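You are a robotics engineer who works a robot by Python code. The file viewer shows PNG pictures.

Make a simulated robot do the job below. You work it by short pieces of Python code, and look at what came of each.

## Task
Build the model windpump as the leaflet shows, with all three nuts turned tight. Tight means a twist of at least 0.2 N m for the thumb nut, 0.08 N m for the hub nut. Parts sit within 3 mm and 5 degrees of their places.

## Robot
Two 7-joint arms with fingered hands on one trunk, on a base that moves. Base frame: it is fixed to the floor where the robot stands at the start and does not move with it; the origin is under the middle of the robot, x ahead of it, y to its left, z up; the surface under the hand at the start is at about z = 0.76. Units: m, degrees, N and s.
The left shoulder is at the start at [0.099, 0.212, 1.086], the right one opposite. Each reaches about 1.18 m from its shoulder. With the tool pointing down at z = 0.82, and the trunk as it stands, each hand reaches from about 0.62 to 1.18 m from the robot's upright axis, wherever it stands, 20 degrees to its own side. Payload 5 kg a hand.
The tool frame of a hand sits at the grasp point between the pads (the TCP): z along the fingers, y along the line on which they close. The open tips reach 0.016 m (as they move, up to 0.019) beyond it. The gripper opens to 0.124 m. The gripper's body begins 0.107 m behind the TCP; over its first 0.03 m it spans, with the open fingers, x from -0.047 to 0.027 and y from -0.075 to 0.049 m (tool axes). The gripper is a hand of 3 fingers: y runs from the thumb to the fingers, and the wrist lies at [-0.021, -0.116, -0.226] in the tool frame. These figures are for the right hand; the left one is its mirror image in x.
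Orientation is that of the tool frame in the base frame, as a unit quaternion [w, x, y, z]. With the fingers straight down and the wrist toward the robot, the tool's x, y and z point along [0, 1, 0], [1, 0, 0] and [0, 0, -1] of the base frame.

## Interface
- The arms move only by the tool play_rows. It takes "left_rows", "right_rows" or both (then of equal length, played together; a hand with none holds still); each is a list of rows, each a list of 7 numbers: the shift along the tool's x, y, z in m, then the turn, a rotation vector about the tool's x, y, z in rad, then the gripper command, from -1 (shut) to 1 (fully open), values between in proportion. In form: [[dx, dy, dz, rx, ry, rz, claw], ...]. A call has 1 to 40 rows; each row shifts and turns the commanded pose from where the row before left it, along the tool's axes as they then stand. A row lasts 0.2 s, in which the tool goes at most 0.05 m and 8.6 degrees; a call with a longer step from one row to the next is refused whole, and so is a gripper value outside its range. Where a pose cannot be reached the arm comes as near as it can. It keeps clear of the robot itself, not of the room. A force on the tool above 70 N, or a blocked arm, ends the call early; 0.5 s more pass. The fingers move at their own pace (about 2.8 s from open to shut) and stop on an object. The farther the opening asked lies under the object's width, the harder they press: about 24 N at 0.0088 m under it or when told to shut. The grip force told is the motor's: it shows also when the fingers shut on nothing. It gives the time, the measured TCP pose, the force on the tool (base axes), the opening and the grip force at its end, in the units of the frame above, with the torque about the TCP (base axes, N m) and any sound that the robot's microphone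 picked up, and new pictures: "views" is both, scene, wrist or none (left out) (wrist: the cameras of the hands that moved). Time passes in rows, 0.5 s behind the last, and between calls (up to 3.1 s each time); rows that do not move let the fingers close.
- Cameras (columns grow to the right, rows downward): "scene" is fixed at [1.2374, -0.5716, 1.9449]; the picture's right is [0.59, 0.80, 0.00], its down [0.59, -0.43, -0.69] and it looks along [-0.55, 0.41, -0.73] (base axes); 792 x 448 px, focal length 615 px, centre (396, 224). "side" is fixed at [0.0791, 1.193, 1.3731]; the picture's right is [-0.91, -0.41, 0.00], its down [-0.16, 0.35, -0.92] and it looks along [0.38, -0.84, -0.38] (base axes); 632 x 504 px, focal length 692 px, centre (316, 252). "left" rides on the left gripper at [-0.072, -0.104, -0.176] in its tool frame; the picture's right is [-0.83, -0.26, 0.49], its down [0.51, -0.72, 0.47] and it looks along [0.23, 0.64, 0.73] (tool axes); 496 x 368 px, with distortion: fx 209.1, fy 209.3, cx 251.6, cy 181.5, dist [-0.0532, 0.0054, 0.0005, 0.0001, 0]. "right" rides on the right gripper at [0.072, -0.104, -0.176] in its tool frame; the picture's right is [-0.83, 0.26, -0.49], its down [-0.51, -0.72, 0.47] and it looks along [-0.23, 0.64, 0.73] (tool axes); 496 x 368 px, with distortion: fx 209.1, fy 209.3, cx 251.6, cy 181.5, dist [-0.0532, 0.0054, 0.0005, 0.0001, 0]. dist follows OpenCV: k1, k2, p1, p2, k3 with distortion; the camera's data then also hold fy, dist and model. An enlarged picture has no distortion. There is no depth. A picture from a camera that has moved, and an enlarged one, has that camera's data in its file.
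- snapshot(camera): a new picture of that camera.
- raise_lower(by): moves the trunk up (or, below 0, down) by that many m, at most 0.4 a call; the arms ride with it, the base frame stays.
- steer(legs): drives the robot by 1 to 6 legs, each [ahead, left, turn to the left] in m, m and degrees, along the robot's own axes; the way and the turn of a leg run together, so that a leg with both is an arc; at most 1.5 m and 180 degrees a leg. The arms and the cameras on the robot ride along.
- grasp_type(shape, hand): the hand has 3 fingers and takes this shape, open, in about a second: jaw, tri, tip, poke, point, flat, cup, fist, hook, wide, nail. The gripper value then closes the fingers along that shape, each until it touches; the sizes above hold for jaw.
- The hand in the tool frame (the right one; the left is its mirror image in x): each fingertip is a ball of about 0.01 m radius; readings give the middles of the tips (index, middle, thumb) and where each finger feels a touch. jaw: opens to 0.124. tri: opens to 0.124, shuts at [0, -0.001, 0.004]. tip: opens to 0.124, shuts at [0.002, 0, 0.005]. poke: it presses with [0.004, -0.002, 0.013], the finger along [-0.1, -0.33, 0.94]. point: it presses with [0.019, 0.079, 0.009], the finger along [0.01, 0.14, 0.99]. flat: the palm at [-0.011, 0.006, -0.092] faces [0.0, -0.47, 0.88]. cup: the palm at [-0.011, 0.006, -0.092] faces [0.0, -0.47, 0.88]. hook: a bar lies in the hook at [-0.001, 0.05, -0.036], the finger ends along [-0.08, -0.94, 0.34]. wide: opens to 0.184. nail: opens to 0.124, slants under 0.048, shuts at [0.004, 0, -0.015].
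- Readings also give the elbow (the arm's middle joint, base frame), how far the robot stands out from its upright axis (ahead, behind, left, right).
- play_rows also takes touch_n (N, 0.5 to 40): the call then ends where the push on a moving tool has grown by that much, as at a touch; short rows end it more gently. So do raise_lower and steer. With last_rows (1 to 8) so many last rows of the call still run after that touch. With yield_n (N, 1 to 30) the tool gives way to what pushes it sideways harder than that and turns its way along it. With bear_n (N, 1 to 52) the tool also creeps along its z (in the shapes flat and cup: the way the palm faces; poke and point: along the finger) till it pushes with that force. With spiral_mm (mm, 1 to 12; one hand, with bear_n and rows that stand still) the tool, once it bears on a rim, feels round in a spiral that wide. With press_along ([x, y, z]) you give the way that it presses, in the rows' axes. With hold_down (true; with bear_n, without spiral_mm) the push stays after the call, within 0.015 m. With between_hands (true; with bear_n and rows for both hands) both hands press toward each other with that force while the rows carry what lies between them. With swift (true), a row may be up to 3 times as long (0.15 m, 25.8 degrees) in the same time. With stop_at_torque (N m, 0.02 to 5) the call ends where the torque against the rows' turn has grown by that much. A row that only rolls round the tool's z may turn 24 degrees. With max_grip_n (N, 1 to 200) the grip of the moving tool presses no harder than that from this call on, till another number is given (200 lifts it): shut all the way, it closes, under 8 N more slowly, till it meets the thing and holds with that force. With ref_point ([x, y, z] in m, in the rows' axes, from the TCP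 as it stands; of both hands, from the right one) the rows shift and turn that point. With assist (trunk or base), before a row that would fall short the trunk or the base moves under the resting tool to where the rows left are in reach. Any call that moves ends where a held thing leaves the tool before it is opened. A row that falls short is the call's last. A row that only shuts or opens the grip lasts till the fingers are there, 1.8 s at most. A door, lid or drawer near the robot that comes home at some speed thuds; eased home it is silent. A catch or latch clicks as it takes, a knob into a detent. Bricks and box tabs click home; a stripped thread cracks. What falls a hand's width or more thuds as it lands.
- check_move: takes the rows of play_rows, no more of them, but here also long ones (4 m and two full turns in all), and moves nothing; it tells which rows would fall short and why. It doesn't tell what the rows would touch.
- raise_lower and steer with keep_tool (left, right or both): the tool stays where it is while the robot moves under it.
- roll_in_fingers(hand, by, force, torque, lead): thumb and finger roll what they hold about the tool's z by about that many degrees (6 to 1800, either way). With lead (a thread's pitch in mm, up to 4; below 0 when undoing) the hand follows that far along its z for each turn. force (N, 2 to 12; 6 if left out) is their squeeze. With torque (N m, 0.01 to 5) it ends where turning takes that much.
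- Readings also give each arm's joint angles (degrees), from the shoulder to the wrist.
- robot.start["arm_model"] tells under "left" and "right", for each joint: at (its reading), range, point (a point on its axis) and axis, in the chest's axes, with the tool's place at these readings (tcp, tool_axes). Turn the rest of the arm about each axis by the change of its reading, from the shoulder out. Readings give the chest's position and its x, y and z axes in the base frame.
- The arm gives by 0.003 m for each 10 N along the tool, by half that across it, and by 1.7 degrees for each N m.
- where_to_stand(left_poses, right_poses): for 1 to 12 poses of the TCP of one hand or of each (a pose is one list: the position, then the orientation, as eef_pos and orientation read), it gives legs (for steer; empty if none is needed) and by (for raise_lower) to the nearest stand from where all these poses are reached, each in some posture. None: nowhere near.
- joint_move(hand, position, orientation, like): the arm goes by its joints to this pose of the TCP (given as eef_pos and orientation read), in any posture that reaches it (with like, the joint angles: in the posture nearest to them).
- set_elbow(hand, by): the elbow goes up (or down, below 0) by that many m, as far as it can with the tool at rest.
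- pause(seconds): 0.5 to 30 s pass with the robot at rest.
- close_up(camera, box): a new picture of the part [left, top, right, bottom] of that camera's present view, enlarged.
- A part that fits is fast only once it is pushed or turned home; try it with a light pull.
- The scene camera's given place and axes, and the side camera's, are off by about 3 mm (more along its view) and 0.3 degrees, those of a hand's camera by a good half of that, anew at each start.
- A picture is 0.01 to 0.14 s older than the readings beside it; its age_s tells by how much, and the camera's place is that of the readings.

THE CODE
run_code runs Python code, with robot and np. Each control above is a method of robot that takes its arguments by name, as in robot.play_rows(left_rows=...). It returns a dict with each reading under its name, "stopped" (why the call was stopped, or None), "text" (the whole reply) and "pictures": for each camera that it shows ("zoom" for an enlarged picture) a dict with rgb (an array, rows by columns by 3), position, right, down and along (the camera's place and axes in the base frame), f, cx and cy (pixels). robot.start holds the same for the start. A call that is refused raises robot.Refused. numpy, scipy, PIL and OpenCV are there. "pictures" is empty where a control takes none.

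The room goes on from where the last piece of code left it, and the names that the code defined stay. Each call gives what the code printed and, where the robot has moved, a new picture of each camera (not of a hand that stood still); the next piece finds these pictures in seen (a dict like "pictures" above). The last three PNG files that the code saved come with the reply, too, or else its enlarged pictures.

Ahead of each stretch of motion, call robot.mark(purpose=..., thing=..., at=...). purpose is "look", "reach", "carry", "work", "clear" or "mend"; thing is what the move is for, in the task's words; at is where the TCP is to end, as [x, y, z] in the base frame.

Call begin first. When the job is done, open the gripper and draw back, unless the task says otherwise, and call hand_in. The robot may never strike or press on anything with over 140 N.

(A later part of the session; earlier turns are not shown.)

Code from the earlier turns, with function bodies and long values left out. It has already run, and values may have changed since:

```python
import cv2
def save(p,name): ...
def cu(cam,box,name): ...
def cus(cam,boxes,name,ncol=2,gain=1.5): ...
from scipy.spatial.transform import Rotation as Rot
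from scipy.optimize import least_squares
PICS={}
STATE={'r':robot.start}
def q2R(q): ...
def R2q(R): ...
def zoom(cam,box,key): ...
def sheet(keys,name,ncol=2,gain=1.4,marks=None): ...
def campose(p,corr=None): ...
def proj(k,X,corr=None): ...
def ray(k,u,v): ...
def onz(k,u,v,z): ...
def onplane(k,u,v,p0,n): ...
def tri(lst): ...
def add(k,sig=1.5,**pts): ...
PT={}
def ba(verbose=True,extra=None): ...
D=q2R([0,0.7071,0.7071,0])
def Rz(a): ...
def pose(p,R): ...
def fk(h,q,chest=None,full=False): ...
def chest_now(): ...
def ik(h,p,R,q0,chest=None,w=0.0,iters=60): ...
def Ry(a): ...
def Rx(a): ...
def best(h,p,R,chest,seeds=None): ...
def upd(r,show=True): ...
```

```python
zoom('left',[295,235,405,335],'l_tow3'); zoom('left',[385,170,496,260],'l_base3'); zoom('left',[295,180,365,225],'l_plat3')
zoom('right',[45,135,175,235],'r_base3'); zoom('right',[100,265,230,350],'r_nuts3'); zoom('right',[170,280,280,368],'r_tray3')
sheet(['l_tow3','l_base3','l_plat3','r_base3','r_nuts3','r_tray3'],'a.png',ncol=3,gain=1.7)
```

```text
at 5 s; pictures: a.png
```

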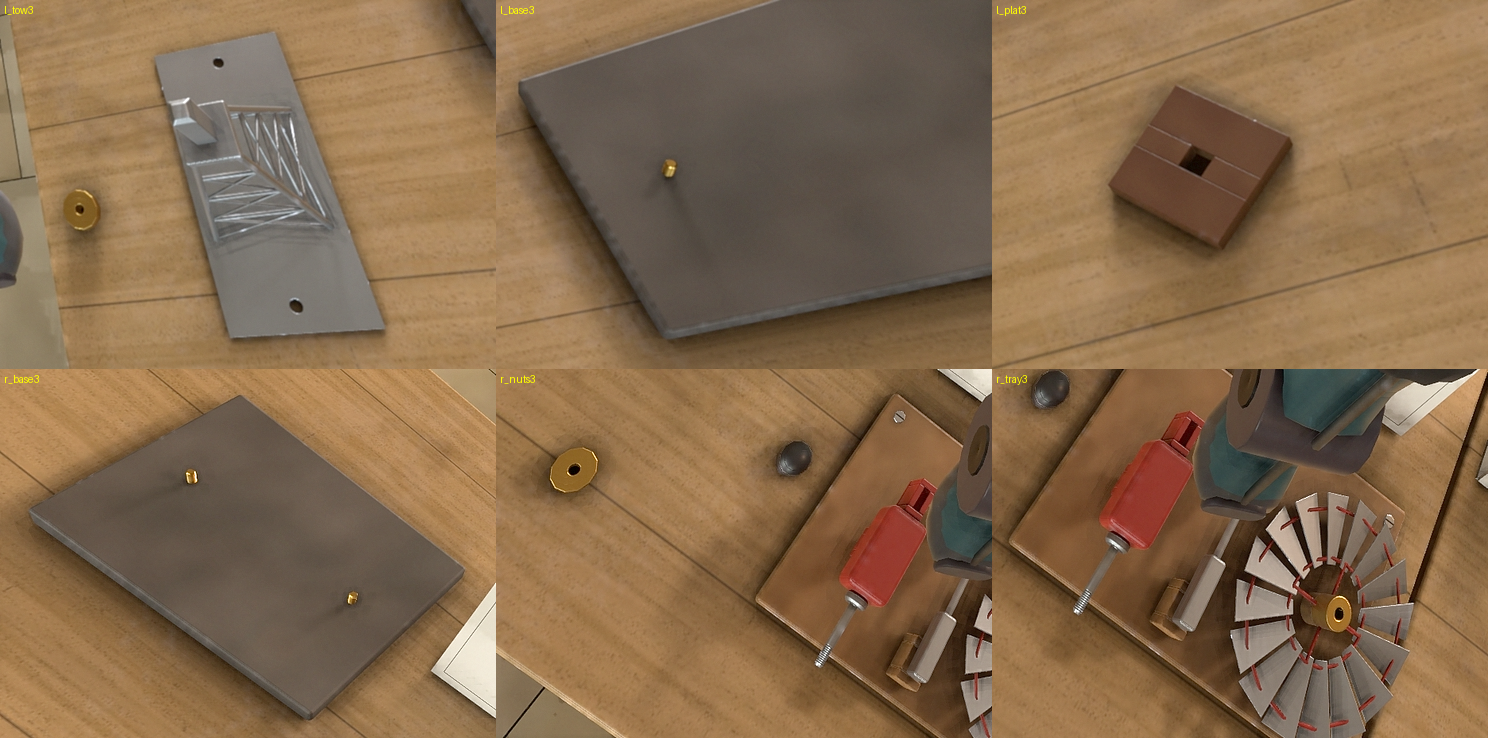

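```python
add('l_tow3',hF=(218,63),hN=(296,306),n1=(80,209),tFL=(155,56),tFR=(276,32),tNL=(231,338),tNR=(385,329),ttop=(181,103))
add('l_base3',sLt=(174,163),sLb=(173,174)); add('l_base3',2.5,bFL=(23,81),bNL=(175,332))
add('l_plat3',pC=(183,86),pD=(301,139),pA=(231,243),pB=(117,183))
add('r_base3',sLt=(191,103),sLb=(192,112),sRt=(353,226),sRb=(352,232),leafBL=(432,302)); add('r_base3',2.5,bFL=(240,26),bFR=(464,203),bNR=(309,347),bNL=(31,141))
add('r_nuts3',n2=(78,100),screwFL=(403,48),axtip=(322,295)); add('r_tray3',whub=(347,245),axtip=(86,242))
ba(['hF','hN','ttop','sLt','sRt','sLb','sRb','n1','n2','whub','axtip','kFL','kNR'])
def cur(h):
    r=STATE['r']; return np.array(r[h+'_eef_pos'],float),q2R(r[h+'_orientation'])
def G(w): return float(np.clip(2*w/0.124-1,-1,1))
GRIP={'left':1.0,'right':1.0}
def path(h,wps,v=0.04,w=7.5,blend=0.03,start=None,n=None,ease=True):
    p0,R0=start if start is not None else cur(h)
    P=[p0];Rs=[R0];Gs=[GRIP[h]]
    for wp in wps:
        P.append(np.array(wp[0],float) if wp[0] is not None else P[-1]); Rs.append(wp[1] if len(wp)>1 and wp[1] is not None else Rs[-1]); Gs.append(wp[2] if len(wp)>2 and wp[2] is not None else Gs[-1])
    dP=[];dR=[];dG=[]
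    for i in range(len(P)-1):
        rv=Rot.from_matrix(Rs[i].T@Rs[i+1]).as_rotvec()
        m=max(2,int(np.ceil(20*max(np.linalg.norm(P[i+1]-P[i])/v,np.degrees(np.linalg.norm(rv))/w))))
        for t in np.arange(m)/m:
            dP.append(P[i]+t*(P[i+1]-P[i]));dR.append(R2q(Rs[i]@Rot.from_rotvec(t*rv).as_matrix()));dG.append(Gs[i]+t*(Gs[i+1]-Gs[i]))
    dP.append(P[-1]);dR.append(R2q(Rs[-1]));dG.append(Gs[-1])
    dR=np.array(dR)
    for i in range(1,len(dR)):
        if dR[i]@dR[i-1]<0: dR[i]*=-1
    A=np.c_[np.array(dP),dR,dG]
    k=max(1,int(20*blend/v)) if ease else 1
    Ap=np.vstack([np.repeat(A[:1],2*k,0),A,np.repeat(A[-1:],2*k,0)])
    ker=np.ones(2*k+1)/(2*k+1)
    S=np.stack([np.convolve(Ap[:,j],ker,'valid') for j in range(8)],1)
    N=n or max(1,int(np.ceil((len(S)-1)/20)))
    rows=[];pp,Rp=p0,R0; poses=[]
    for t in np.linspace(0,len(S)-1,N+1)[1:]:
        s=S[int(round(t))]; p=s[:3]; R=q2R(s[3:7]/np.linalg.norm(s[3:7]))
        rows.append([float(x) for x in np.r_[Rp.T@(p-pp),Rot.from_matrix(Rp.T@R).as_rotvec(),np.clip(s[7],-1,1)]]); pp,Rp=p,R; poses.append((p,R))
    path.poses=poses
    return rows
def brief(r,h):
    s=STATE['r']; p,R=cur(h)
    print('t',s['t'],'stopped:',r['stopped'],'|',h,p,'z-axis',R[:,2],'y-axis',R[:,1],'\n F',s[h+'_force'],'T',s[h+'_torque'],'open',s[h+'_opening'],'grip',s[h+'_grasp_force'],'q',s[h+'_joint angles'],'elbow',s[h+'_elbow'],'\n tips',s[h+'_fingertips'])
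    std=('t:','left_','right_','trunk travel','robot x','stands out','chest ')
    keep=('eef_pos','orientation','force:','torque:','opening','shape','fingertips:','joint angles','elbow')
    for l in r['text'].split('\n'):
        if not l.startswith(std) or (l.startswith(('left_','right_')) and not any(k in l.split(':')[0]+':' for k in keep)): print('  >',l)
def play(h,rows,**kw):
    r=robot.play_rows(**{h+'_rows':rows},**kw); upd(r,False); GRIP[h]=rows[-1][6]; brief(r,h); return r
def go(h,wps,v=0.04,w=7.5,blend=0.03,check=True,**kw):
    rows=path(h,wps,v,w,blend)
    if check:
        t=robot.check_move(**{h+'_rows':rows[:40]})['text']
        if not t.startswith('every row is in reach'): print('CHECK:',t); return None
    for i in range(0,len(rows),40):
        r=play(h,rows[i:i+40],**kw)
        if r['stopped']: break
    return r
tc=(PT['hF']+PT['hN'])/2; d=PT['hF']-PT['hN']; yawT=np.degrees(np.arctan2(d[1],d[0])); print(tc,yawT,np.linalg.norm(d))
sL=(PT['sLt']+PT['sLb'])/2; sR=(PT['sRt']+PT['sRb'])/2; d=sL-sR; yawS=np.degrees(np.arctan2(d[1],d[0])); print(sL,sR,yawS,np.linalg.norm(d))
robot.mark(purpose='reach',thing='tower',at=[float(tc[0]),float(tc[1]),0.957])
r=upd(robot.grasp_type(shape='tip',hand='left'),False); brief(r,'left')
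r=go('left',[([tc[0],tc[1],1.08],Rz(yawT)@D,G(0.07)),([tc[0],tc[1],0.985],None,G(0.05))])
```

```text
scene [ 1.3108  0.443  -0.8104] [ 0.0825 -0.3798 -0.1713]
side [-1.2521 -0.9324  1.3634] [-0.0187 -0.0687  0.038 ]
left [-0.0753  0.7363 -2.3293] [-0.0691 -0.0896 -0.1855]
right [0.2857 0.3286 1.4536] [-0.1298  0.0375  0.0019]
axtip [ 0.2879 -0.3362  0.8283] sd [1.4 1.3 2. ] [('d_tray2', (-0.7, -1.3)), ('s_tray2', (-0.2, 1.6)), ('r_nuts3', (0.5, 0.2)), ('r_tray3', (-1.2, 0.2))]
hF [0.5813 0.2941 0.763 ] sd [1.3 1.1 1.5] [('d_tplate', (-0.4, 0.0)), ('s_tplate', (0.3, 0.4)), ('l_plat2', (0.4, 1.0)), ('l_tow3', (0.2, -0.4))]
hN [0.4331 0.3283 0.7635] sd [1.3 1.2 1.5] [('d_tplate', (0.4, 0.2)), ('s_tplate', (0.4, -0.2)), ('l_tow3', (0.2, -0.6))]
kFL [0.5225 0.3201 0.9594] sd [1.2 1.2 1.3] [('s_ttop', (0.0, 0.0)), ('d_ttop', (0.0, -0.0))]
kNR [0.4927 0.3012 0.9593] sd [1.2 1.2 1.3] [('s_ttop', (-1.1, -0.5)), ('d_ttop', (-0.7, 0.2))]
n1 [0.5266 0.4336 0.7752] sd [1.3 1.2 1.4] [('s_tplate', (-1.6, -0.6)), ('d_nut', (0.2, 0.3)), ('d_tplate', (0.1, 0.1)), ('d_n1', (-0.6, -0.1)), ('l_tow3', (0.3, -0.1))]
n2 [ 0.3368 -0.1498  0.7759] sd [1.3 1.2 1.6] [('d_nuts2', (-0.8, -0.1)), ('s_nuts2', (-0.7, 0.1)), ('r_nuts3', (-1.2, 0.9))]
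sLb [0.5765 0.0847 0.7821] sd [1.3 1.1 1.5] [('s_base', (-0.1, -0.5)), ('d_base', (0.3, 0.4)), ('r_base2', (-0.1, 1.6)), ('l_base3', (-0.9, -1.9)), ('r_base3', (-0.1, 0.3))]
sLt [0.5768 0.085  0.7961] sd [1.3 1.1 1.5] [('s_base', (0.5, -0.8)), ('d_base', (0.3, 0.3)), ('r_base2', (2.2, -0.5)), ('l_base3', (0.5, 0.4)), ('r_base3', (-0.7, -0.7))]
sRb [ 0.5485 -0.0643  0.7822] sd [1.3 1.1 1.6] [('s_base', (-0.2, -0.7)), ('d_base', (0.2, 0.2)), ('r_base', (1.4, -1.3)), ('r_base2', (-0.5, -0.2)), ('r_base3', (-0.0, 0.3))]
sRt [ 0.5485 -0.0641  0.7954] sd [1.3 1.1 1.5] [('s_base', (0.6, -0.2)), ('d_base', (0.8, 0.2)), ('r_base', (0.4, -0.9)), ('r_base2', (0.6, 0.7)), ('r_base3', (-0.0, -0.6))]
ttop [0.5083 0.3093 1.0216] sd [1.2 1.1 1.2] [('s_ttop', (2.2, 2.1)), ('d_ttop', (0.2, -1.1)), ('l_tow3', (1.1, 3.2))]
whub [ 0.3306 -0.5092  0.8143] sd [1.5 1.5 2. ] [('s_tray', (0.1, 0.2)), ('d_tray2', (-0.5, -0.1)), ('r_tray3', (-0.3, 0.8))]
[0.5072 0.3112 0.7633] -13.010301449614921 0.15214240707369858
[0.5767 0.0848 0.7891] [ 0.5485 -0.0642  0.7888] 79.28935500117761 0.1516795049696222
t 6.4 stopped: None | left [0.5401 0.351  1.1875] z-axis [ 0.  0. -1.] y-axis [ 1.     -0.0028  0.    ] 
 F [-0.2, 0.0, -0.3] T [0.02, 0.0, 0.01] open 0.1193 grip 0.0 q [76.8, 33.2, -11.4, 99.9, 37.1, -108.3, 15.8] elbow [0.1567, 0.4663, 1.071] 
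 tips [[-0.0007, 0.0671, 0.0042], [0.0131, -0.0037, -0.0549], [-0.0003, -0.0715, 0.0022]]
t 8.3 stopped: None | left [0.5067 0.3113 0.9831] z-axis [ 0.  0. -1.] y-axis [ 0.9751 -0.2219  0.    ] 
 F [-0.3, 0.4, 0.0] T [-0.05, 0.0, 0.01] open 0.0552 grip 13.9 q [55.1, 35.9, -12.5, 106.2, 41.0, -89.5, 9.2] elbow [0.0475, 0.4858, 0.9688] 
 tips [[-0.0007, 0.0354, 0.0052], [0.013, -0.0032, -0.0568], [0.0007, -0.0406, 0.0045]]
  > left_touch: [-, [0.0043, 0.0052, -0.0355], -]
  > left joints allow a turn about the tool's z of: [190.0, -60.0]
at 8 s; pictures: scene, left, side
```

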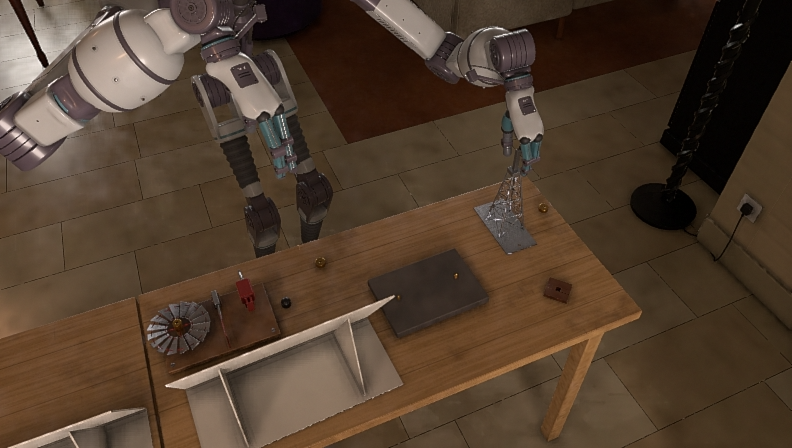

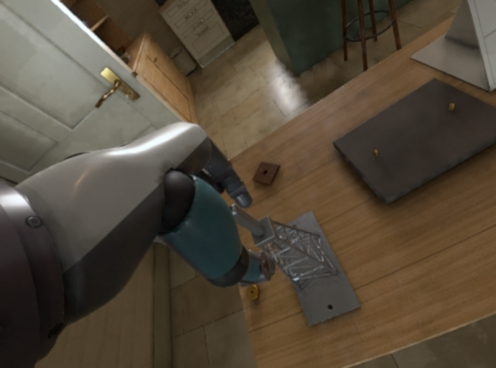

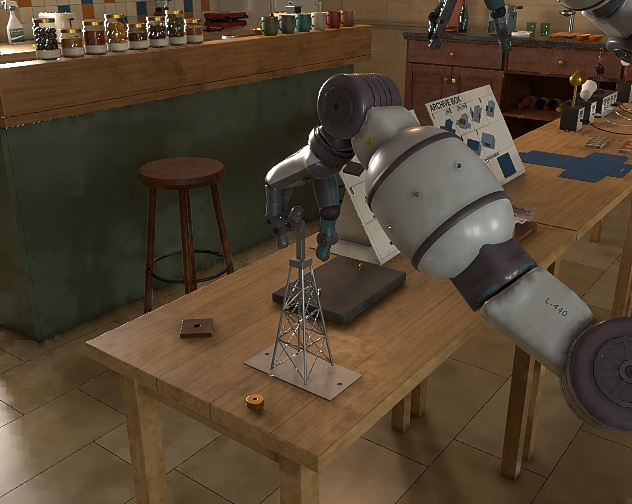

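```python
zoom('side',[255,190,350,280],'d_g1'); zoom('side',[235,330,370,420],'d_tplate4'); zoom('left',[200,170,320,290],'l_g1'); zoom('left',[250,200,380,335],'l_g2')
def cross(d,uv,c=(0,255,0),s=5):
    u,v=uv; d.line([u-s,v,u+s,v],fill=c); d.line([u,v-s,u,v+s],fill=c)
def mk(names=(),pts=(),tips=None):
    def f(k,d):
        for n in names: cross(d,proj(k,PT[n]))
        for p in pts: cross(d,proj(k,p),(0,255,255))
        if tips:
            p,R=cur(tips)
            for t in STATE['r'][tips+'_fingertips']:
                X=p+R@np.array(t); uv=proj(k,X); o,Rc=campose(PICS[k]); rad=0.01*PICS[k]['f']/((X-o)@Rc[:,2])
                if rad>0: d.ellipse([uv[0]-rad,uv[1]-rad,uv[0]+rad,uv[1]+rad],outline=(255,0,255))
    return f
sheet(['d_g1','d_tplate4','l_g1','l_g2'],'a.png',gain=1.7,marks=mk(['hF','hN','ttop','kFL','kNR','tFL','tNL','tNR','tFR'],tips='left'))
```

```text
at 8 s; pictures: a.png
```

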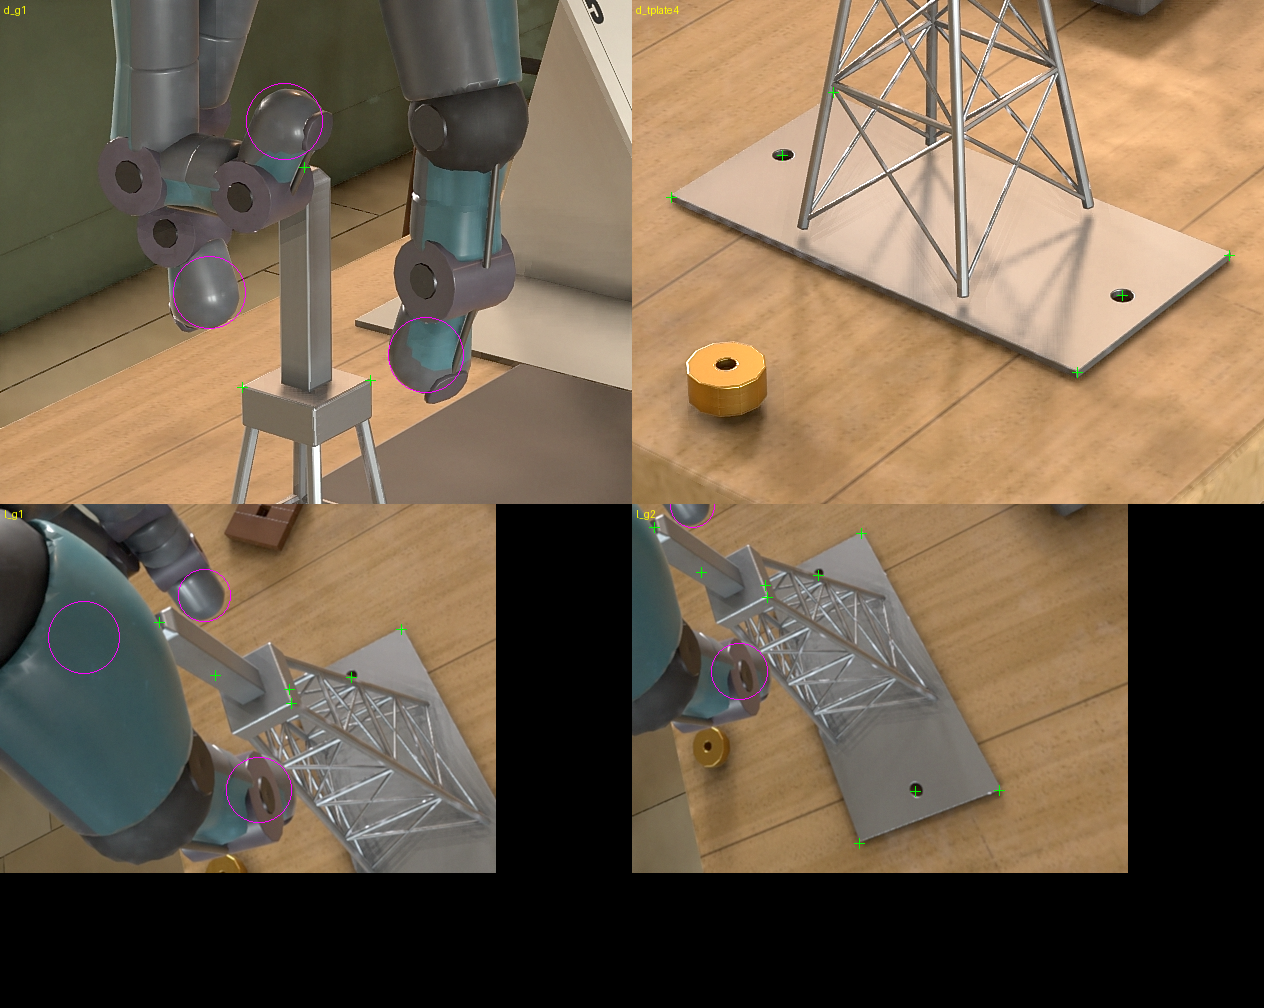

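```python
RT=Rz(yawT)@D
pg=np.array([0.5076,0.3105,1.0])+RT@np.array([0.0007,0.0008,0])
robot.mark(purpose='reach',thing='tower',at=pg.tolist())
rows=path('left',[(pg,RT,G(0.035))],v=0.02,blend=0.005)
rows+= [[0,0,0,0,0,0,-1]]*2
r=play('left',rows)
zoom('side',[255,190,350,280],'d_g1'); zoom('left',[200,170,320,290],'l_g1')
sheet(['d_g1','l_g1'],'a.png',gain=1.7,marks=mk(['hF','hN','ttop','kFL','kNR'],tips='left'))
```

```text
t 11.1 stopped: None | left [0.5098 0.3089 1.0001] z-axis [ 0.  0. -1.] y-axis [ 0.9734 -0.2289  0.    ] 
 F [0.2, 0.1, -0.7] T [-0.01, -0.08, 0.08] open 0.0015 grip 23.1 q [56.8, 36.0, -12.5, 106.1, 41.7, -90.9, 9.1] elbow [0.0583, 0.484, 0.9789] 
 tips [[-0.0038, 0.0095, 0.0058], [0.0123, -0.005, -0.066], [-0.0001, -0.0144, 0.003]]
  > left_touch: [[-0.0037, 0.003, 0.0062], -, [-0.0006, -0.0072, 0.0035]]
  > left joints allow a turn about the tool's z of: [190.0, -60.0]
at 11 s; pictures: scene, left, side, a.png
```

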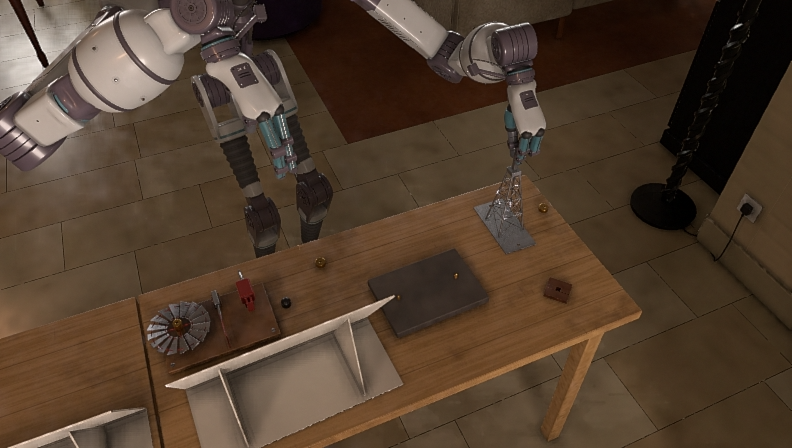

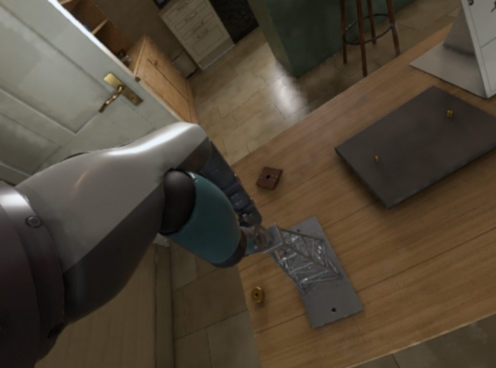

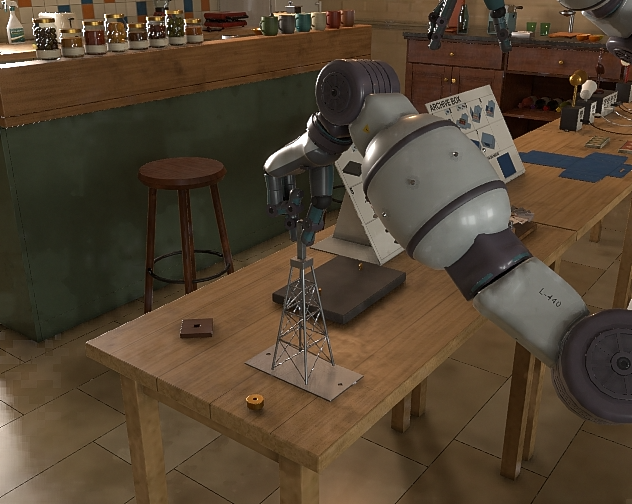

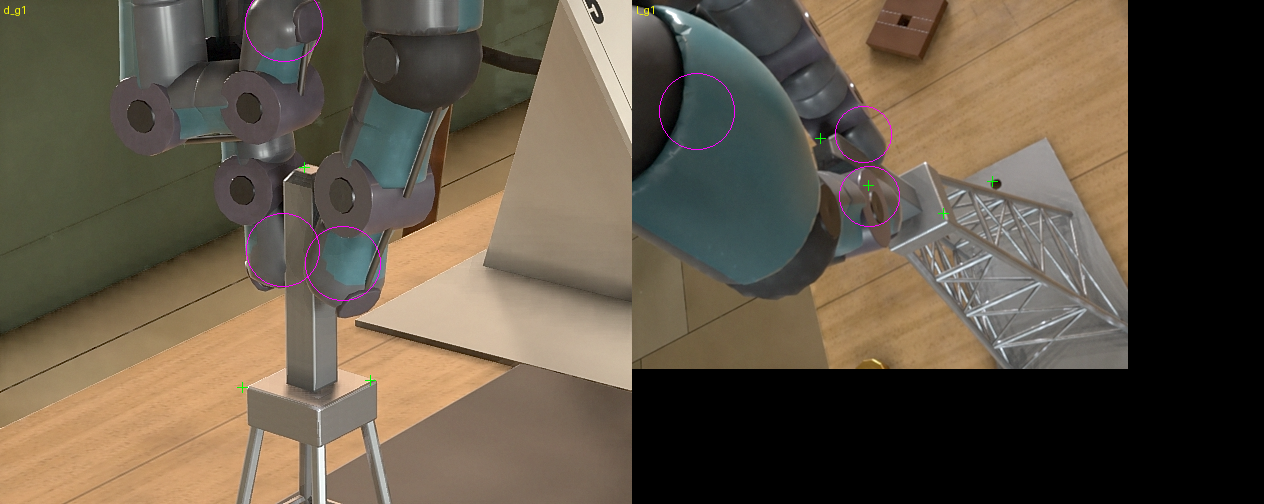

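```python
robot.mark(purpose='carry',thing='tower',at=[0.563,0.010,1.022])
p,R=cur('left')
r=go('left',[(p+[0,0,0.05],R,-1)],v=0.015,blend=0.015)
zoom('side',[235,300,370,405],'d_h1'); zoom('scene',[465,180,565,255],'s_h1'); zoom('left',[250,200,380,335],'l_h1'); zoom('side',[255,160,350,250],'d_g1')
sheet(['d_h1','s_h1','l_h1','d_g1'],'a.png',gain=1.6)
```

```text
t 12.8 stopped: None | left [0.5096 0.3109 1.0495] z-axis [-0.0012  0.0016 -1.    ] y-axis [ 0.9734 -0.2289 -0.0016] 
 F [0.1, -0.1, -4.7] T [-0.04, -0.04, -0.01] open 0.0011 grip 24.0 q [61.4, 36.1, -12.5, 106.3, 43.6, -95.3, 10.0] elbow [0.0799, 0.4866, 0.9986] 
 tips [[-0.0038, 0.0095, 0.0058], [0.013, -0.0029, -0.071], [0.0021, -0.0142, 0.003]]
  > left_touch: [[-0.0019, 0.0024, 0.0053], -, [0.0001, -0.0067, 0.0026]]
  > left joints allow a turn about the tool's z of: [190.0, -50.0]
at 13 s; pictures: scene, left, side, a.png
```

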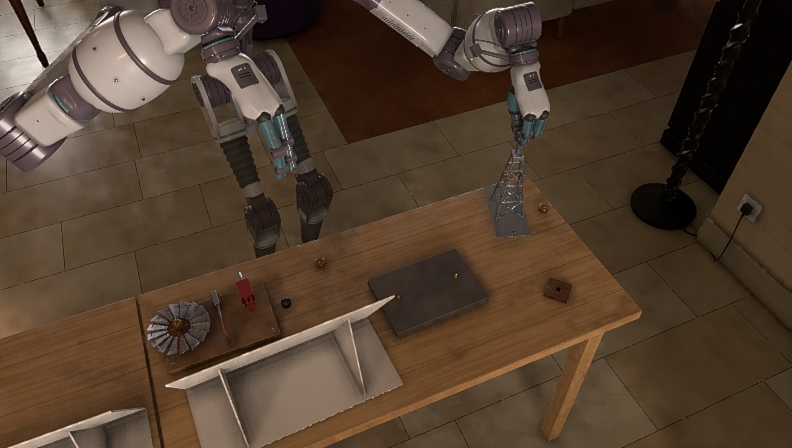

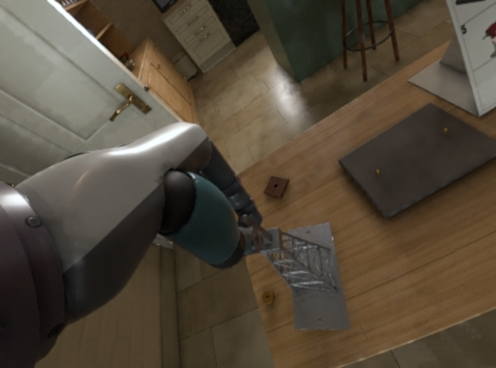

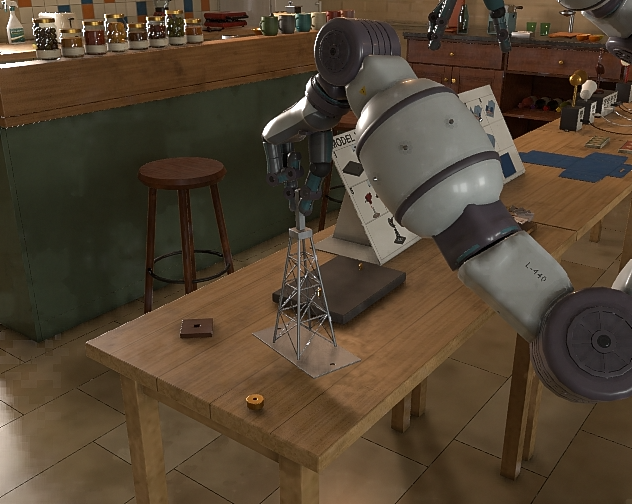

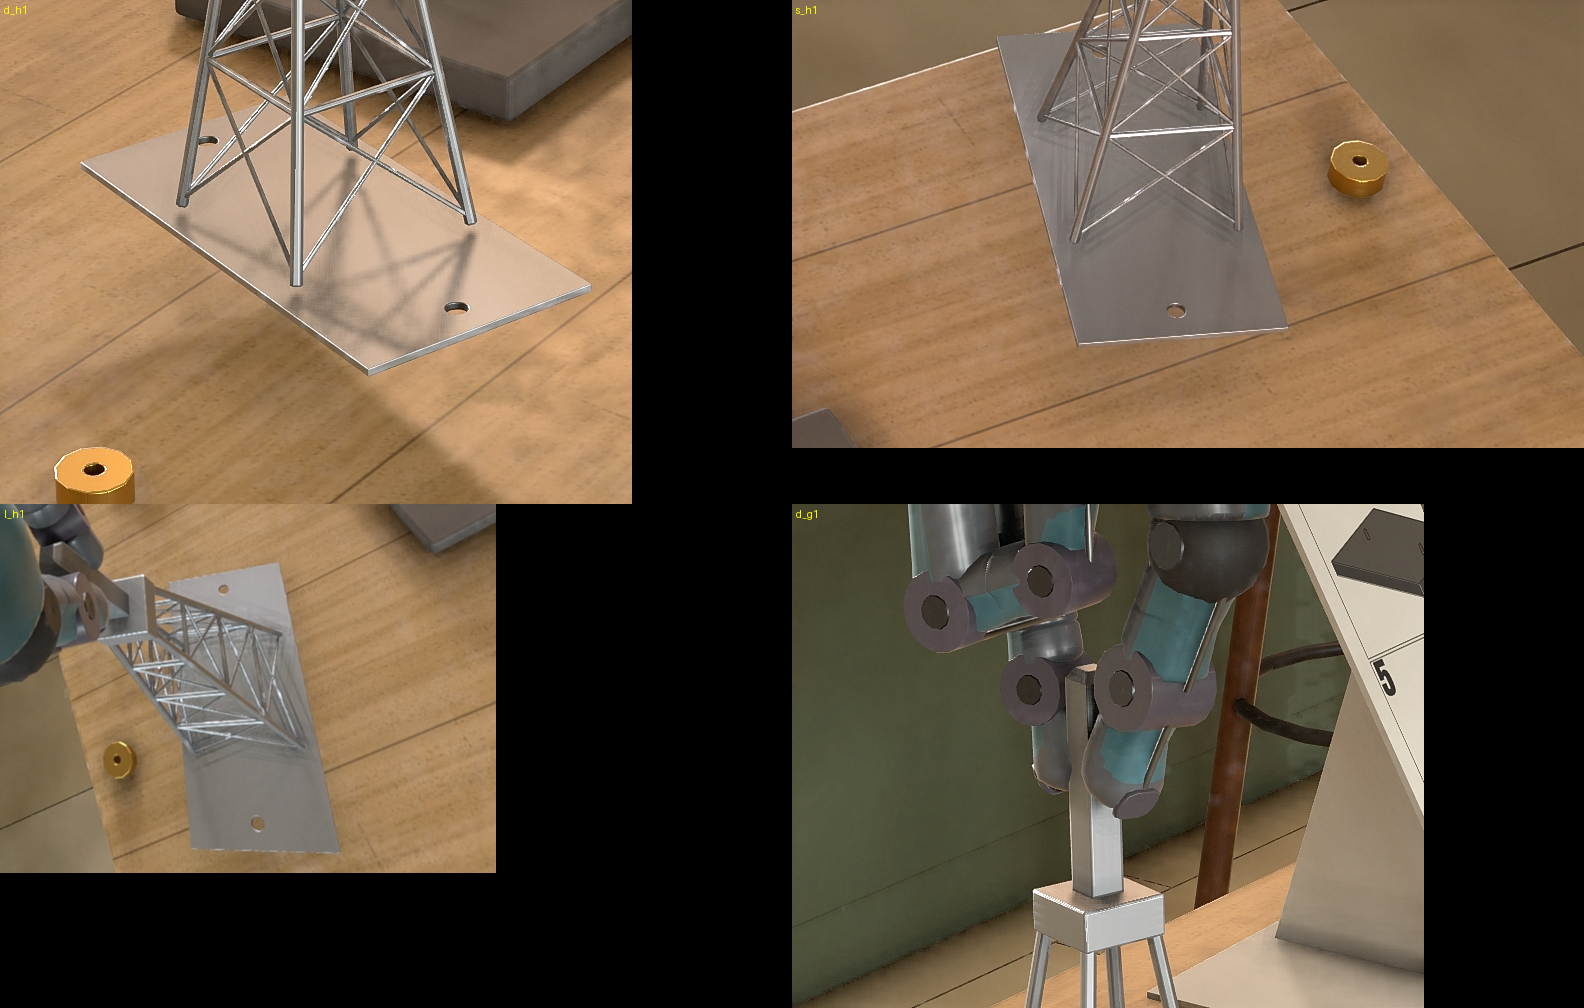

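```python
RT0=Rz(yawT); 
for n in ['hF','hN','tFL','tFR','tNL','tNR','ttop','kFL','kNR']: print(n,RT0.T@(PT[n]-tc))
TM=dict(hF=[.076,0,0],hN=[-.076,0,0],tFL=[.0895,.0445,0],tFR=[.0895,-.0445,0],tNL=[-.0895,.0445,0],tNR=[-.0895,-.0445,0],ttop=[0,0,.2583],kFL=[.0125,.0125,.196],kNR=[-.0125,-.0125,.196],kNL=[-.0125,.0125,.196],kFR=[.0125,-.0125,.196])
def fitpose(model,obs,p0,R0,prior=None,show=True):
    def res(x):
        R=Rot.from_rotvec(x[3:]).as_matrix()@R0; r=[]
        for k,n,u,v in obs: r+=list(proj(k,x[:3]+R@np.array(model[n]))-[u,v])
        if prior: r+=prior(x[:3],R)
        return r
    s=least_squares(res,np.r_[p0,0,0,0],x_scale=0.001)
    R=Rot.from_rotvec(s.x[3:]).as_matrix()@R0
    if show: print('pos',s.x[:3],'ypr',Rot.from_matrix(R).as_euler('ZYX',degrees=True),'zaxis',R[:,2],'\nres',np.round(s.fun,1))
    return s.x[:3],R
def ob(k,**pts): return [(k,n,u,v) for n,(u,v) in pts.items()]
o=ob('d_h1',hN=(456,307),tFL=(81,162),tNL=(369,370),tNR=(590,286))+ob('s_h1',hF=(384,310),tFR=(287,344),tFL=(496,326),tNR=(205,37))+ob('l_h1',hF=(224,85),hN=(258,319),tFR=(278,59),tNL=(192,346),tNR=(339,349))+ob('d_g1',kFL=(241,386),kNL=(295,408),kNR=(372,391))
pT,RTw=fitpose(TM,o,tc+[0,0,.05],Rz(-30))
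p,R=cur('left'); print('in hand',R.T@(pT-p))
```

```text
hF [ 0.0761 -0.     -0.0003]
hN [-0.0761  0.      0.0003]
tFL [ 0.0897  0.0443 -0.0015]
tFR [ 0.09   -0.045   0.0003]
tNL [-0.0903  0.0449 -0.0001]
tNR [-0.0898 -0.0445 -0.0014]
ttop [ 0.0016 -0.0016  0.2583]
kFL [0.0129 0.0121 0.1961]
kNR [-0.0119 -0.013   0.1961]
pos [0.499  0.3182 0.8117] ypr [-30.4494   2.7743   0.4909] zaxis [ 0.0374 -0.0319  0.9988] 
res [ 1.2  1.1  0.2  1.5 -0.6 -2.6  0.7 -2.3  1.  -0.6  0.1 -1.4  0.7 -0.3  0.8 -1.6  0.3  0.3 -0.8 -0.8  1.   0.  -1.  -3.4  0.1 -1.7  2.   1.3 -0.5  2.  -0.
  0.6]
in hand [ 0.0044 -0.0116  0.2378]
at 13 s; pictures: none, as the robot has not moved
```

```python
def hand_for(h,pO,RO,pO2,RO2):
    p,R=cur(h); dR=RO2@RO.T
    return pO2+dR@(p-pO), dR@R
sc=(sL+sR)/2; RTt=Rz(yawS-180)
p2,R2=hand_for('left',pT,RTw,np.array([sc[0],sc[1],0.810]),RTt)
p,R=cur('left'); print(p2,R2)
robot.mark(purpose='carry',thing='tower',at=p2.tolist())
def slerp(Ra,Rb,t): return Ra@Rot.from_rotvec(t*Rot.from_matrix(Ra.T@Rb).as_rotvec()).as_matrix()
r=go('left',[(p+0.3*(p2-p)+[0,0,0.015],slerp(R,R2,.3)),(p+0.8*(p2-p)+[0,0,0.015],slerp(R,R2,.8)),(p2,R2)],v=0.022,w=5,blend=0.05)
zoom('side',[290,225,400,315],'d_h2'); zoom('scene',[380,240,480,320],'s_h2'); zoom('left',[250,200,380,335],'l_h2'); zoom('right',[55,140,165,225],'r_h2')
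sheet(['d_h2','s_h2','l_h2','r_h2'],'a.png',gain=1.6)
```

```text
[0.5634 0.0088 1.0481] [[ 0.9934  0.1138 -0.0163]
 [ 0.113  -0.9926 -0.0443]
 [-0.0213  0.0421 -0.9989]]
t 17.1 stopped: None | left [0.5635 0.0083 1.0492] z-axis [-0.0175 -0.0451 -0.9988] y-axis [ 0.1142 -0.9925  0.0428] 
 F [0.4, -0.5, -4.7] T [-0.03, -0.01, -0.02] open 0.0012 grip 24.2 q [80.8, 13.6, -29.8, 76.3, 70.4, -96.0, -42.8] elbow [0.2223, 0.307, 1.0566] 
 tips [[-0.0038, 0.0095, 0.0058], [0.013, -0.0029, -0.071], [-0.0015, -0.0134, 0.0029]]
  > left_touch: [[-0.0034, 0.0033, 0.0048], -, [-0.0021, -0.0077, 0.0033]]
  > left joints allow a turn about the tool's z of: [120.0, -110.0]
at 17 s; pictures: scene, left, side, a.png
```

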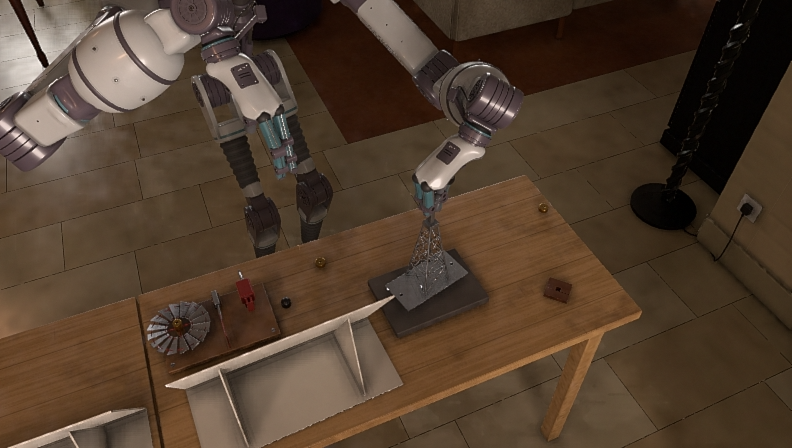

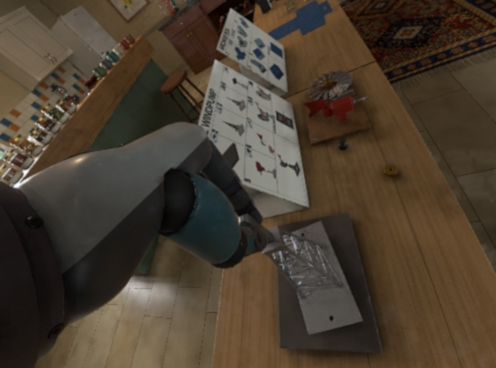

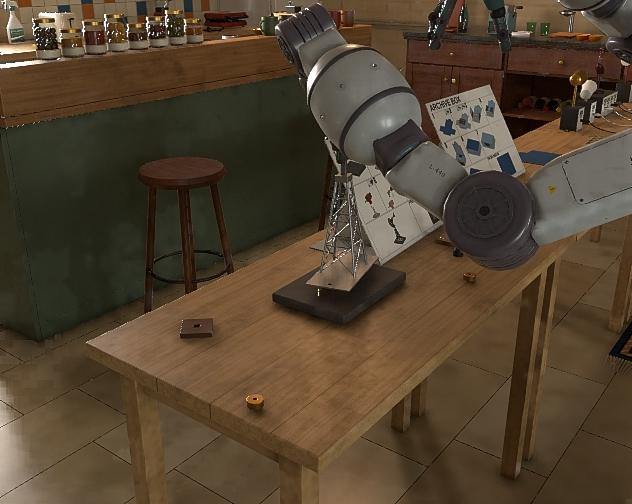

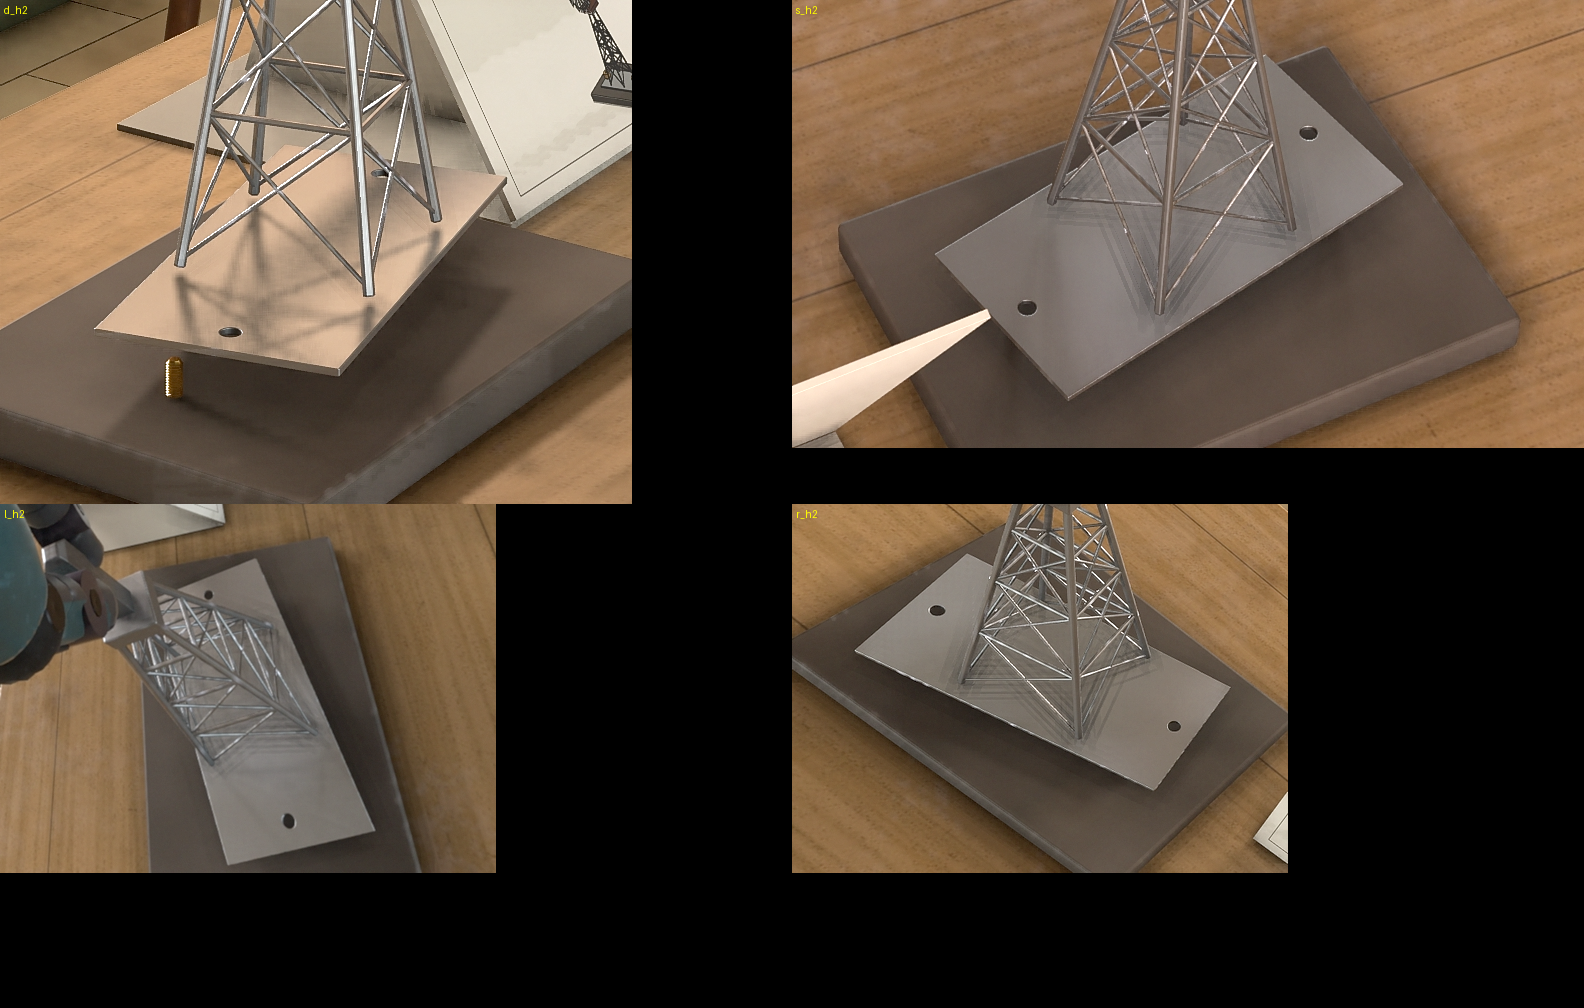

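```python
o=ob('d_h2',hN=(230,331),tNL=(95,328),tNR=(339,371),tFR=(507,178))+ob('s_h2',hF=(235,307),hN=(516,133),tFR=(144,253),tFL=(277,398),tNL=(610,183),tNR=(476,55))+ob('l_h2',hF=(209,91),hN=(289,317),tFR=(256,55),tNL=(228,361),tNR=(375,326))+ob('r_h2',hN=(145,106),hF=(382,222),tNL=(175,49),tNR=(63,147),tFR=(362,285),tFL=(438,184))
pT,RTw=fitpose(TM,o,np.array([.563,.01,.81]),RTt)
ks=[]
for i in range(2):
    r=upd(robot.pause(seconds=0.7),False); print(r['t'],r['left_fingertips'],r.get('left_touch'),r['left_eef_pos'])
    zoom('side',[290,225,400,315],'d_h2%d'%i); zoom('scene',[380,240,480,320],'s_h2%d'%i); ks+=['d_h2%d'%i,'s_h2%d'%i]
sheet(ks,'a.png',gain=1.6,marks=mk(pts=[pT+RTw@np.array(TM[n]) for n in TM]))
```

```text
pos [0.5575 0.0111 0.8115] ypr [-88.6321  -0.1416  -0.4166] zaxis [0.0072 0.0026 1.    ] 
res [-1.4  0.8 -1.4 -1.3 -2.3 -2.3 -1.9 -1.1  1.   0.7  1.8  0.1  0.2  1.4  0.5 -2.   1.5  0.2 -1.9  0.5  3.4 -1.3  4.1 -0.2  3.6 -1.3  4.2 -1.1  3.9  0.1  1.3
  1.1  1.   0.9  1.6  1.4  1.7 -0.2  0.7  1.1  0.7 -0.2]
17.8 [[-0.0038, 0.0095, 0.0058], [0.013, -0.0029, -0.071], [-0.0015, -0.0134, 0.0029]] [[-0.0031, 0.0034, 0.0049], None, [-0.002, -0.0069, 0.0044]] [0.5635, 0.0087, 1.0493]
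18.5 [[-0.0038, 0.0095, 0.0058], [0.013, -0.0029, -0.071], [-0.0015, -0.0134, 0.0029]] [[-0.0033, 0.0037, 0.0043], None, [-0.0021, -0.0069, 0.004]] [0.5635, 0.0088, 1.0492]
at 18 s; pictures: scene, side, a.png
```

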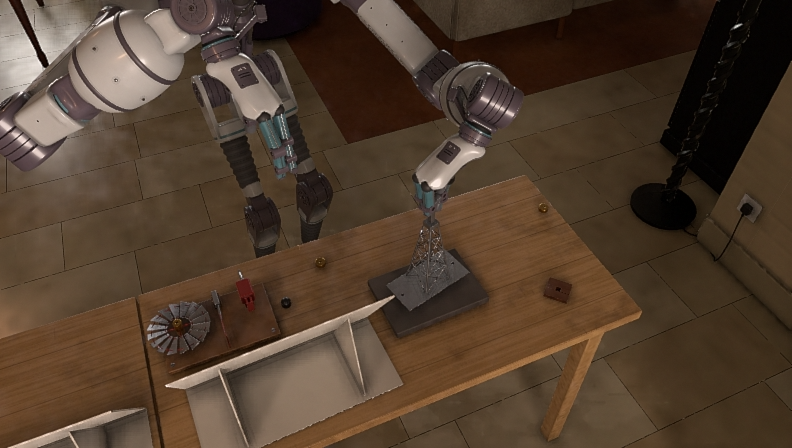

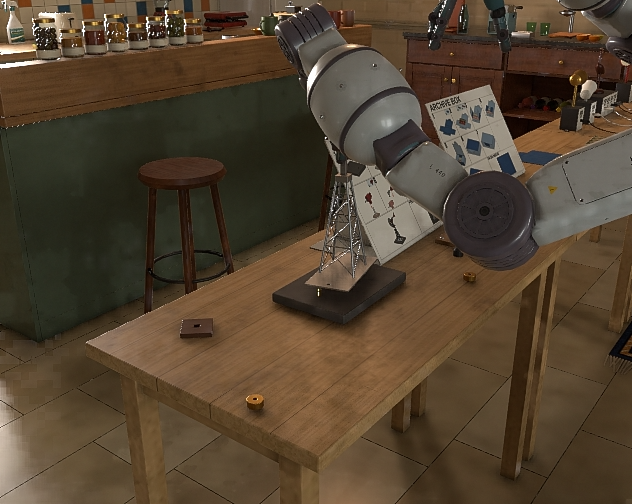

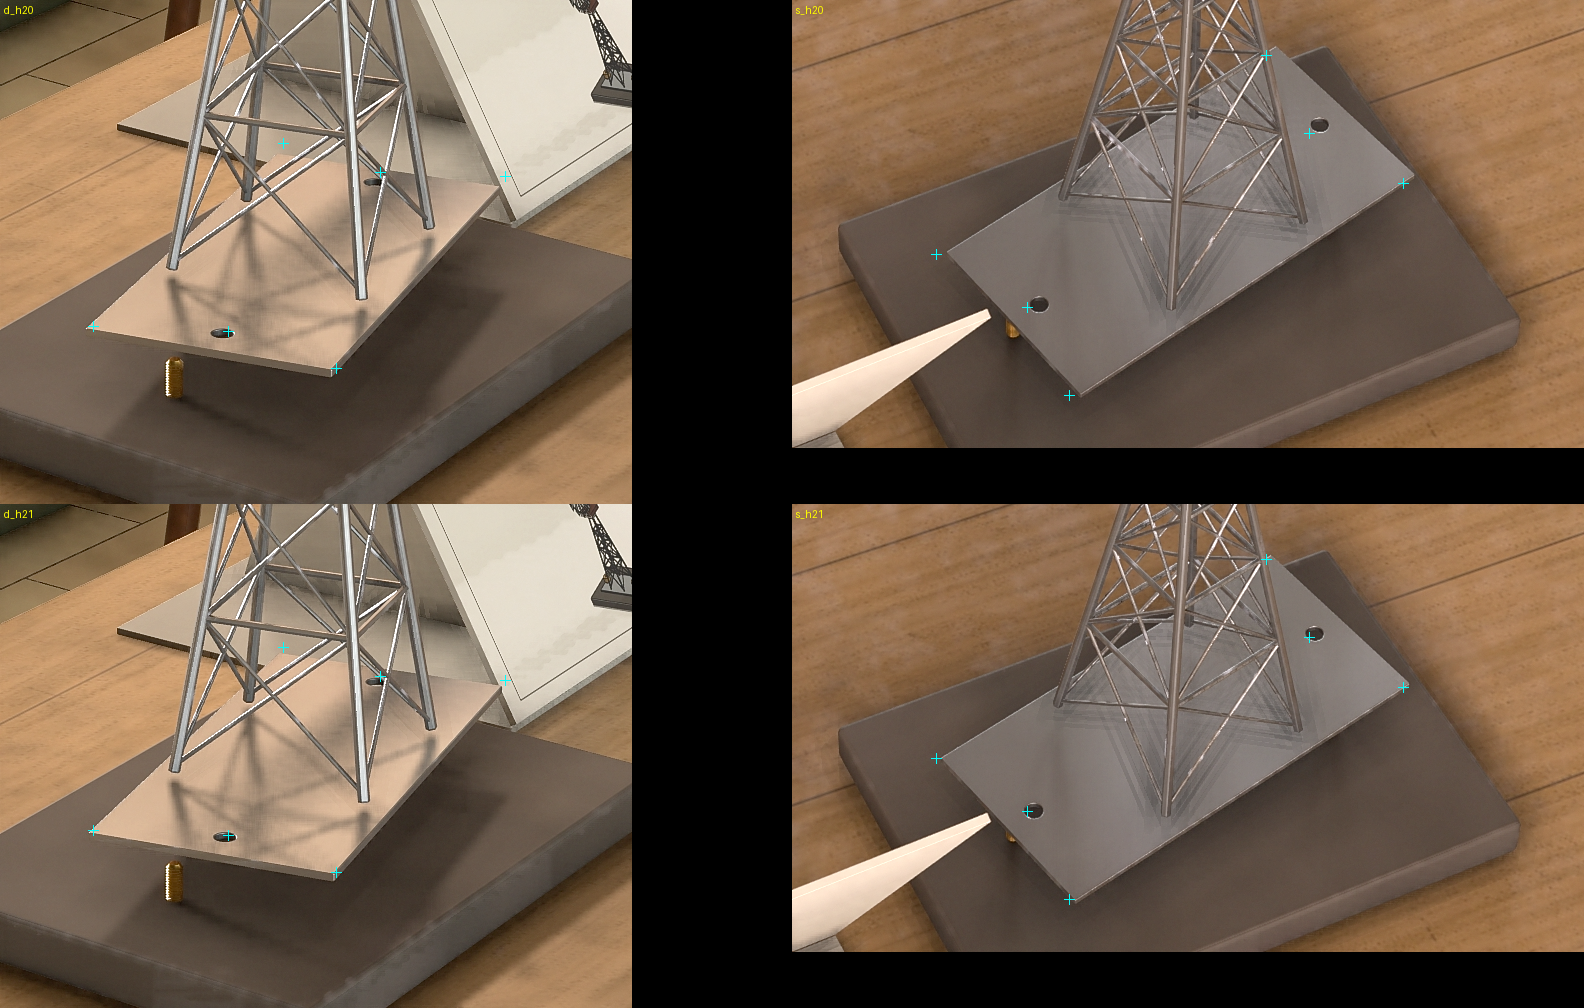

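```python
def smooth(h,p2,R2,n,g=None):
    p0,R0=cur(h); rv=Rot.from_matrix(R0.T@R2).as_rotvec(); rows=[];pp,Rp=p0,R0
    g0=GRIP[h]; g=g0 if g is None else g
    for t in np.arange(1,n+1)/n:
        s=(1-np.cos(np.pi*t))/2; p=p0+s*(np.array(p2)-p0); R=R0@Rot.from_rotvec(s*rv).as_matrix()
        rows.append([float(x) for x in np.r_[Rp.T@(p-pp),Rot.from_matrix(Rp.T@R).as_rotvec(),g0+s*(g-g0)]]); pp,Rp=p,R
    return rows
p,R=cur('left')
pm=pT+np.array([0.0005,0.0025,0]); dR=Rz((yawS-180)-(-88.5))
tgt=np.array([sc[0],sc[1],0.805])
p2=tgt+dR@(p-pm); R2=dR@R
r=play('left',smooth('left',p2,R2,12))
r=upd(robot.pause(seconds=3),False); brief(r,'left')
def blob(k,uv,rad=16,thr=0.6):
    a=np.asarray(PICS[k]['rgb']).astype(float).mean(2); u,v=int(uv[0]),int(uv[1])
    w=a[max(v-rad,0):v+rad+1,max(u-rad,0):u+rad+1]; m=(w<thr*np.median(w)).astype('uint8')
    n,lab,st,ce=cv2.connectedComponentsWithStats(m)
    if n<2: return None
    i=1+np.argmax(st[1:,4]); x,y,ww,hh=st[i,:4]
    return np.array([max(u-rad,0)+x+ww/2,max(v-rad,0)+y+hh/2])
zoom('side',[290,225,400,315],'d_h3'); zoom('scene',[380,240,480,320],'s_h3'); zoom('left',[250,200,380,335],'l_h3'); zoom('right',[55,140,165,225],'r_h3')
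sheet(['d_h3','s_h3','l_h3','r_h3'],'a.png',gain=1.6,marks=mk(pts=[tgt+RTt@np.array(TM[n]) for n in TM]))
```

```text
t 21.1 stopped: None | left [0.5675 0.0041 1.0432] z-axis [-0.0221 -0.045  -0.9987] y-axis [-0.0934 -0.9945  0.0469] 
 F [0.4, -0.3, -3.5] T [-0.04, 0.0, -0.01] open 0.0012 grip 24.1 q [84.5, 13.3, -34.1, 69.1, 77.7, -97.9, -54.7] elbow [0.2394, 0.3018, 1.0835] 
 tips [[-0.0038, 0.0095, 0.0058], [0.013, -0.0029, -0.071], [-0.0015, -0.0134, 0.0029]]
  > left_touch: [[-0.0034, 0.0029, 0.0052], -, [-0.0019, -0.007, 0.0043]]
  > left joints allow a turn about the tool's z of: [110.0, -230.0]
t 24.1 stopped: None | left [0.5673 0.0041 1.0432] z-axis [-0.0221 -0.045  -0.9987] y-axis [-0.0934 -0.9945  0.0469] 
 F [-0.6, -0.1, -6.1] T [-0.02, -0.01, -0.01] open 0.0012 grip 23.8 q [84.5, 13.3, -34.1, 69.1, 77.7, -97.9, -54.6] elbow [0.2394, 0.3018, 1.0835] 
 tips [[-0.0038, 0.0095, 0.0058], [0.013, -0.0029, -0.071], [-0.0015, -0.0134, 0.0029]]
  > left_touch: [[-0.0026, 0.0027, 0.0051], -, [-0.002, -0.0061, 0.0046]]
at 24 s; pictures: scene, left, side, a.png
```

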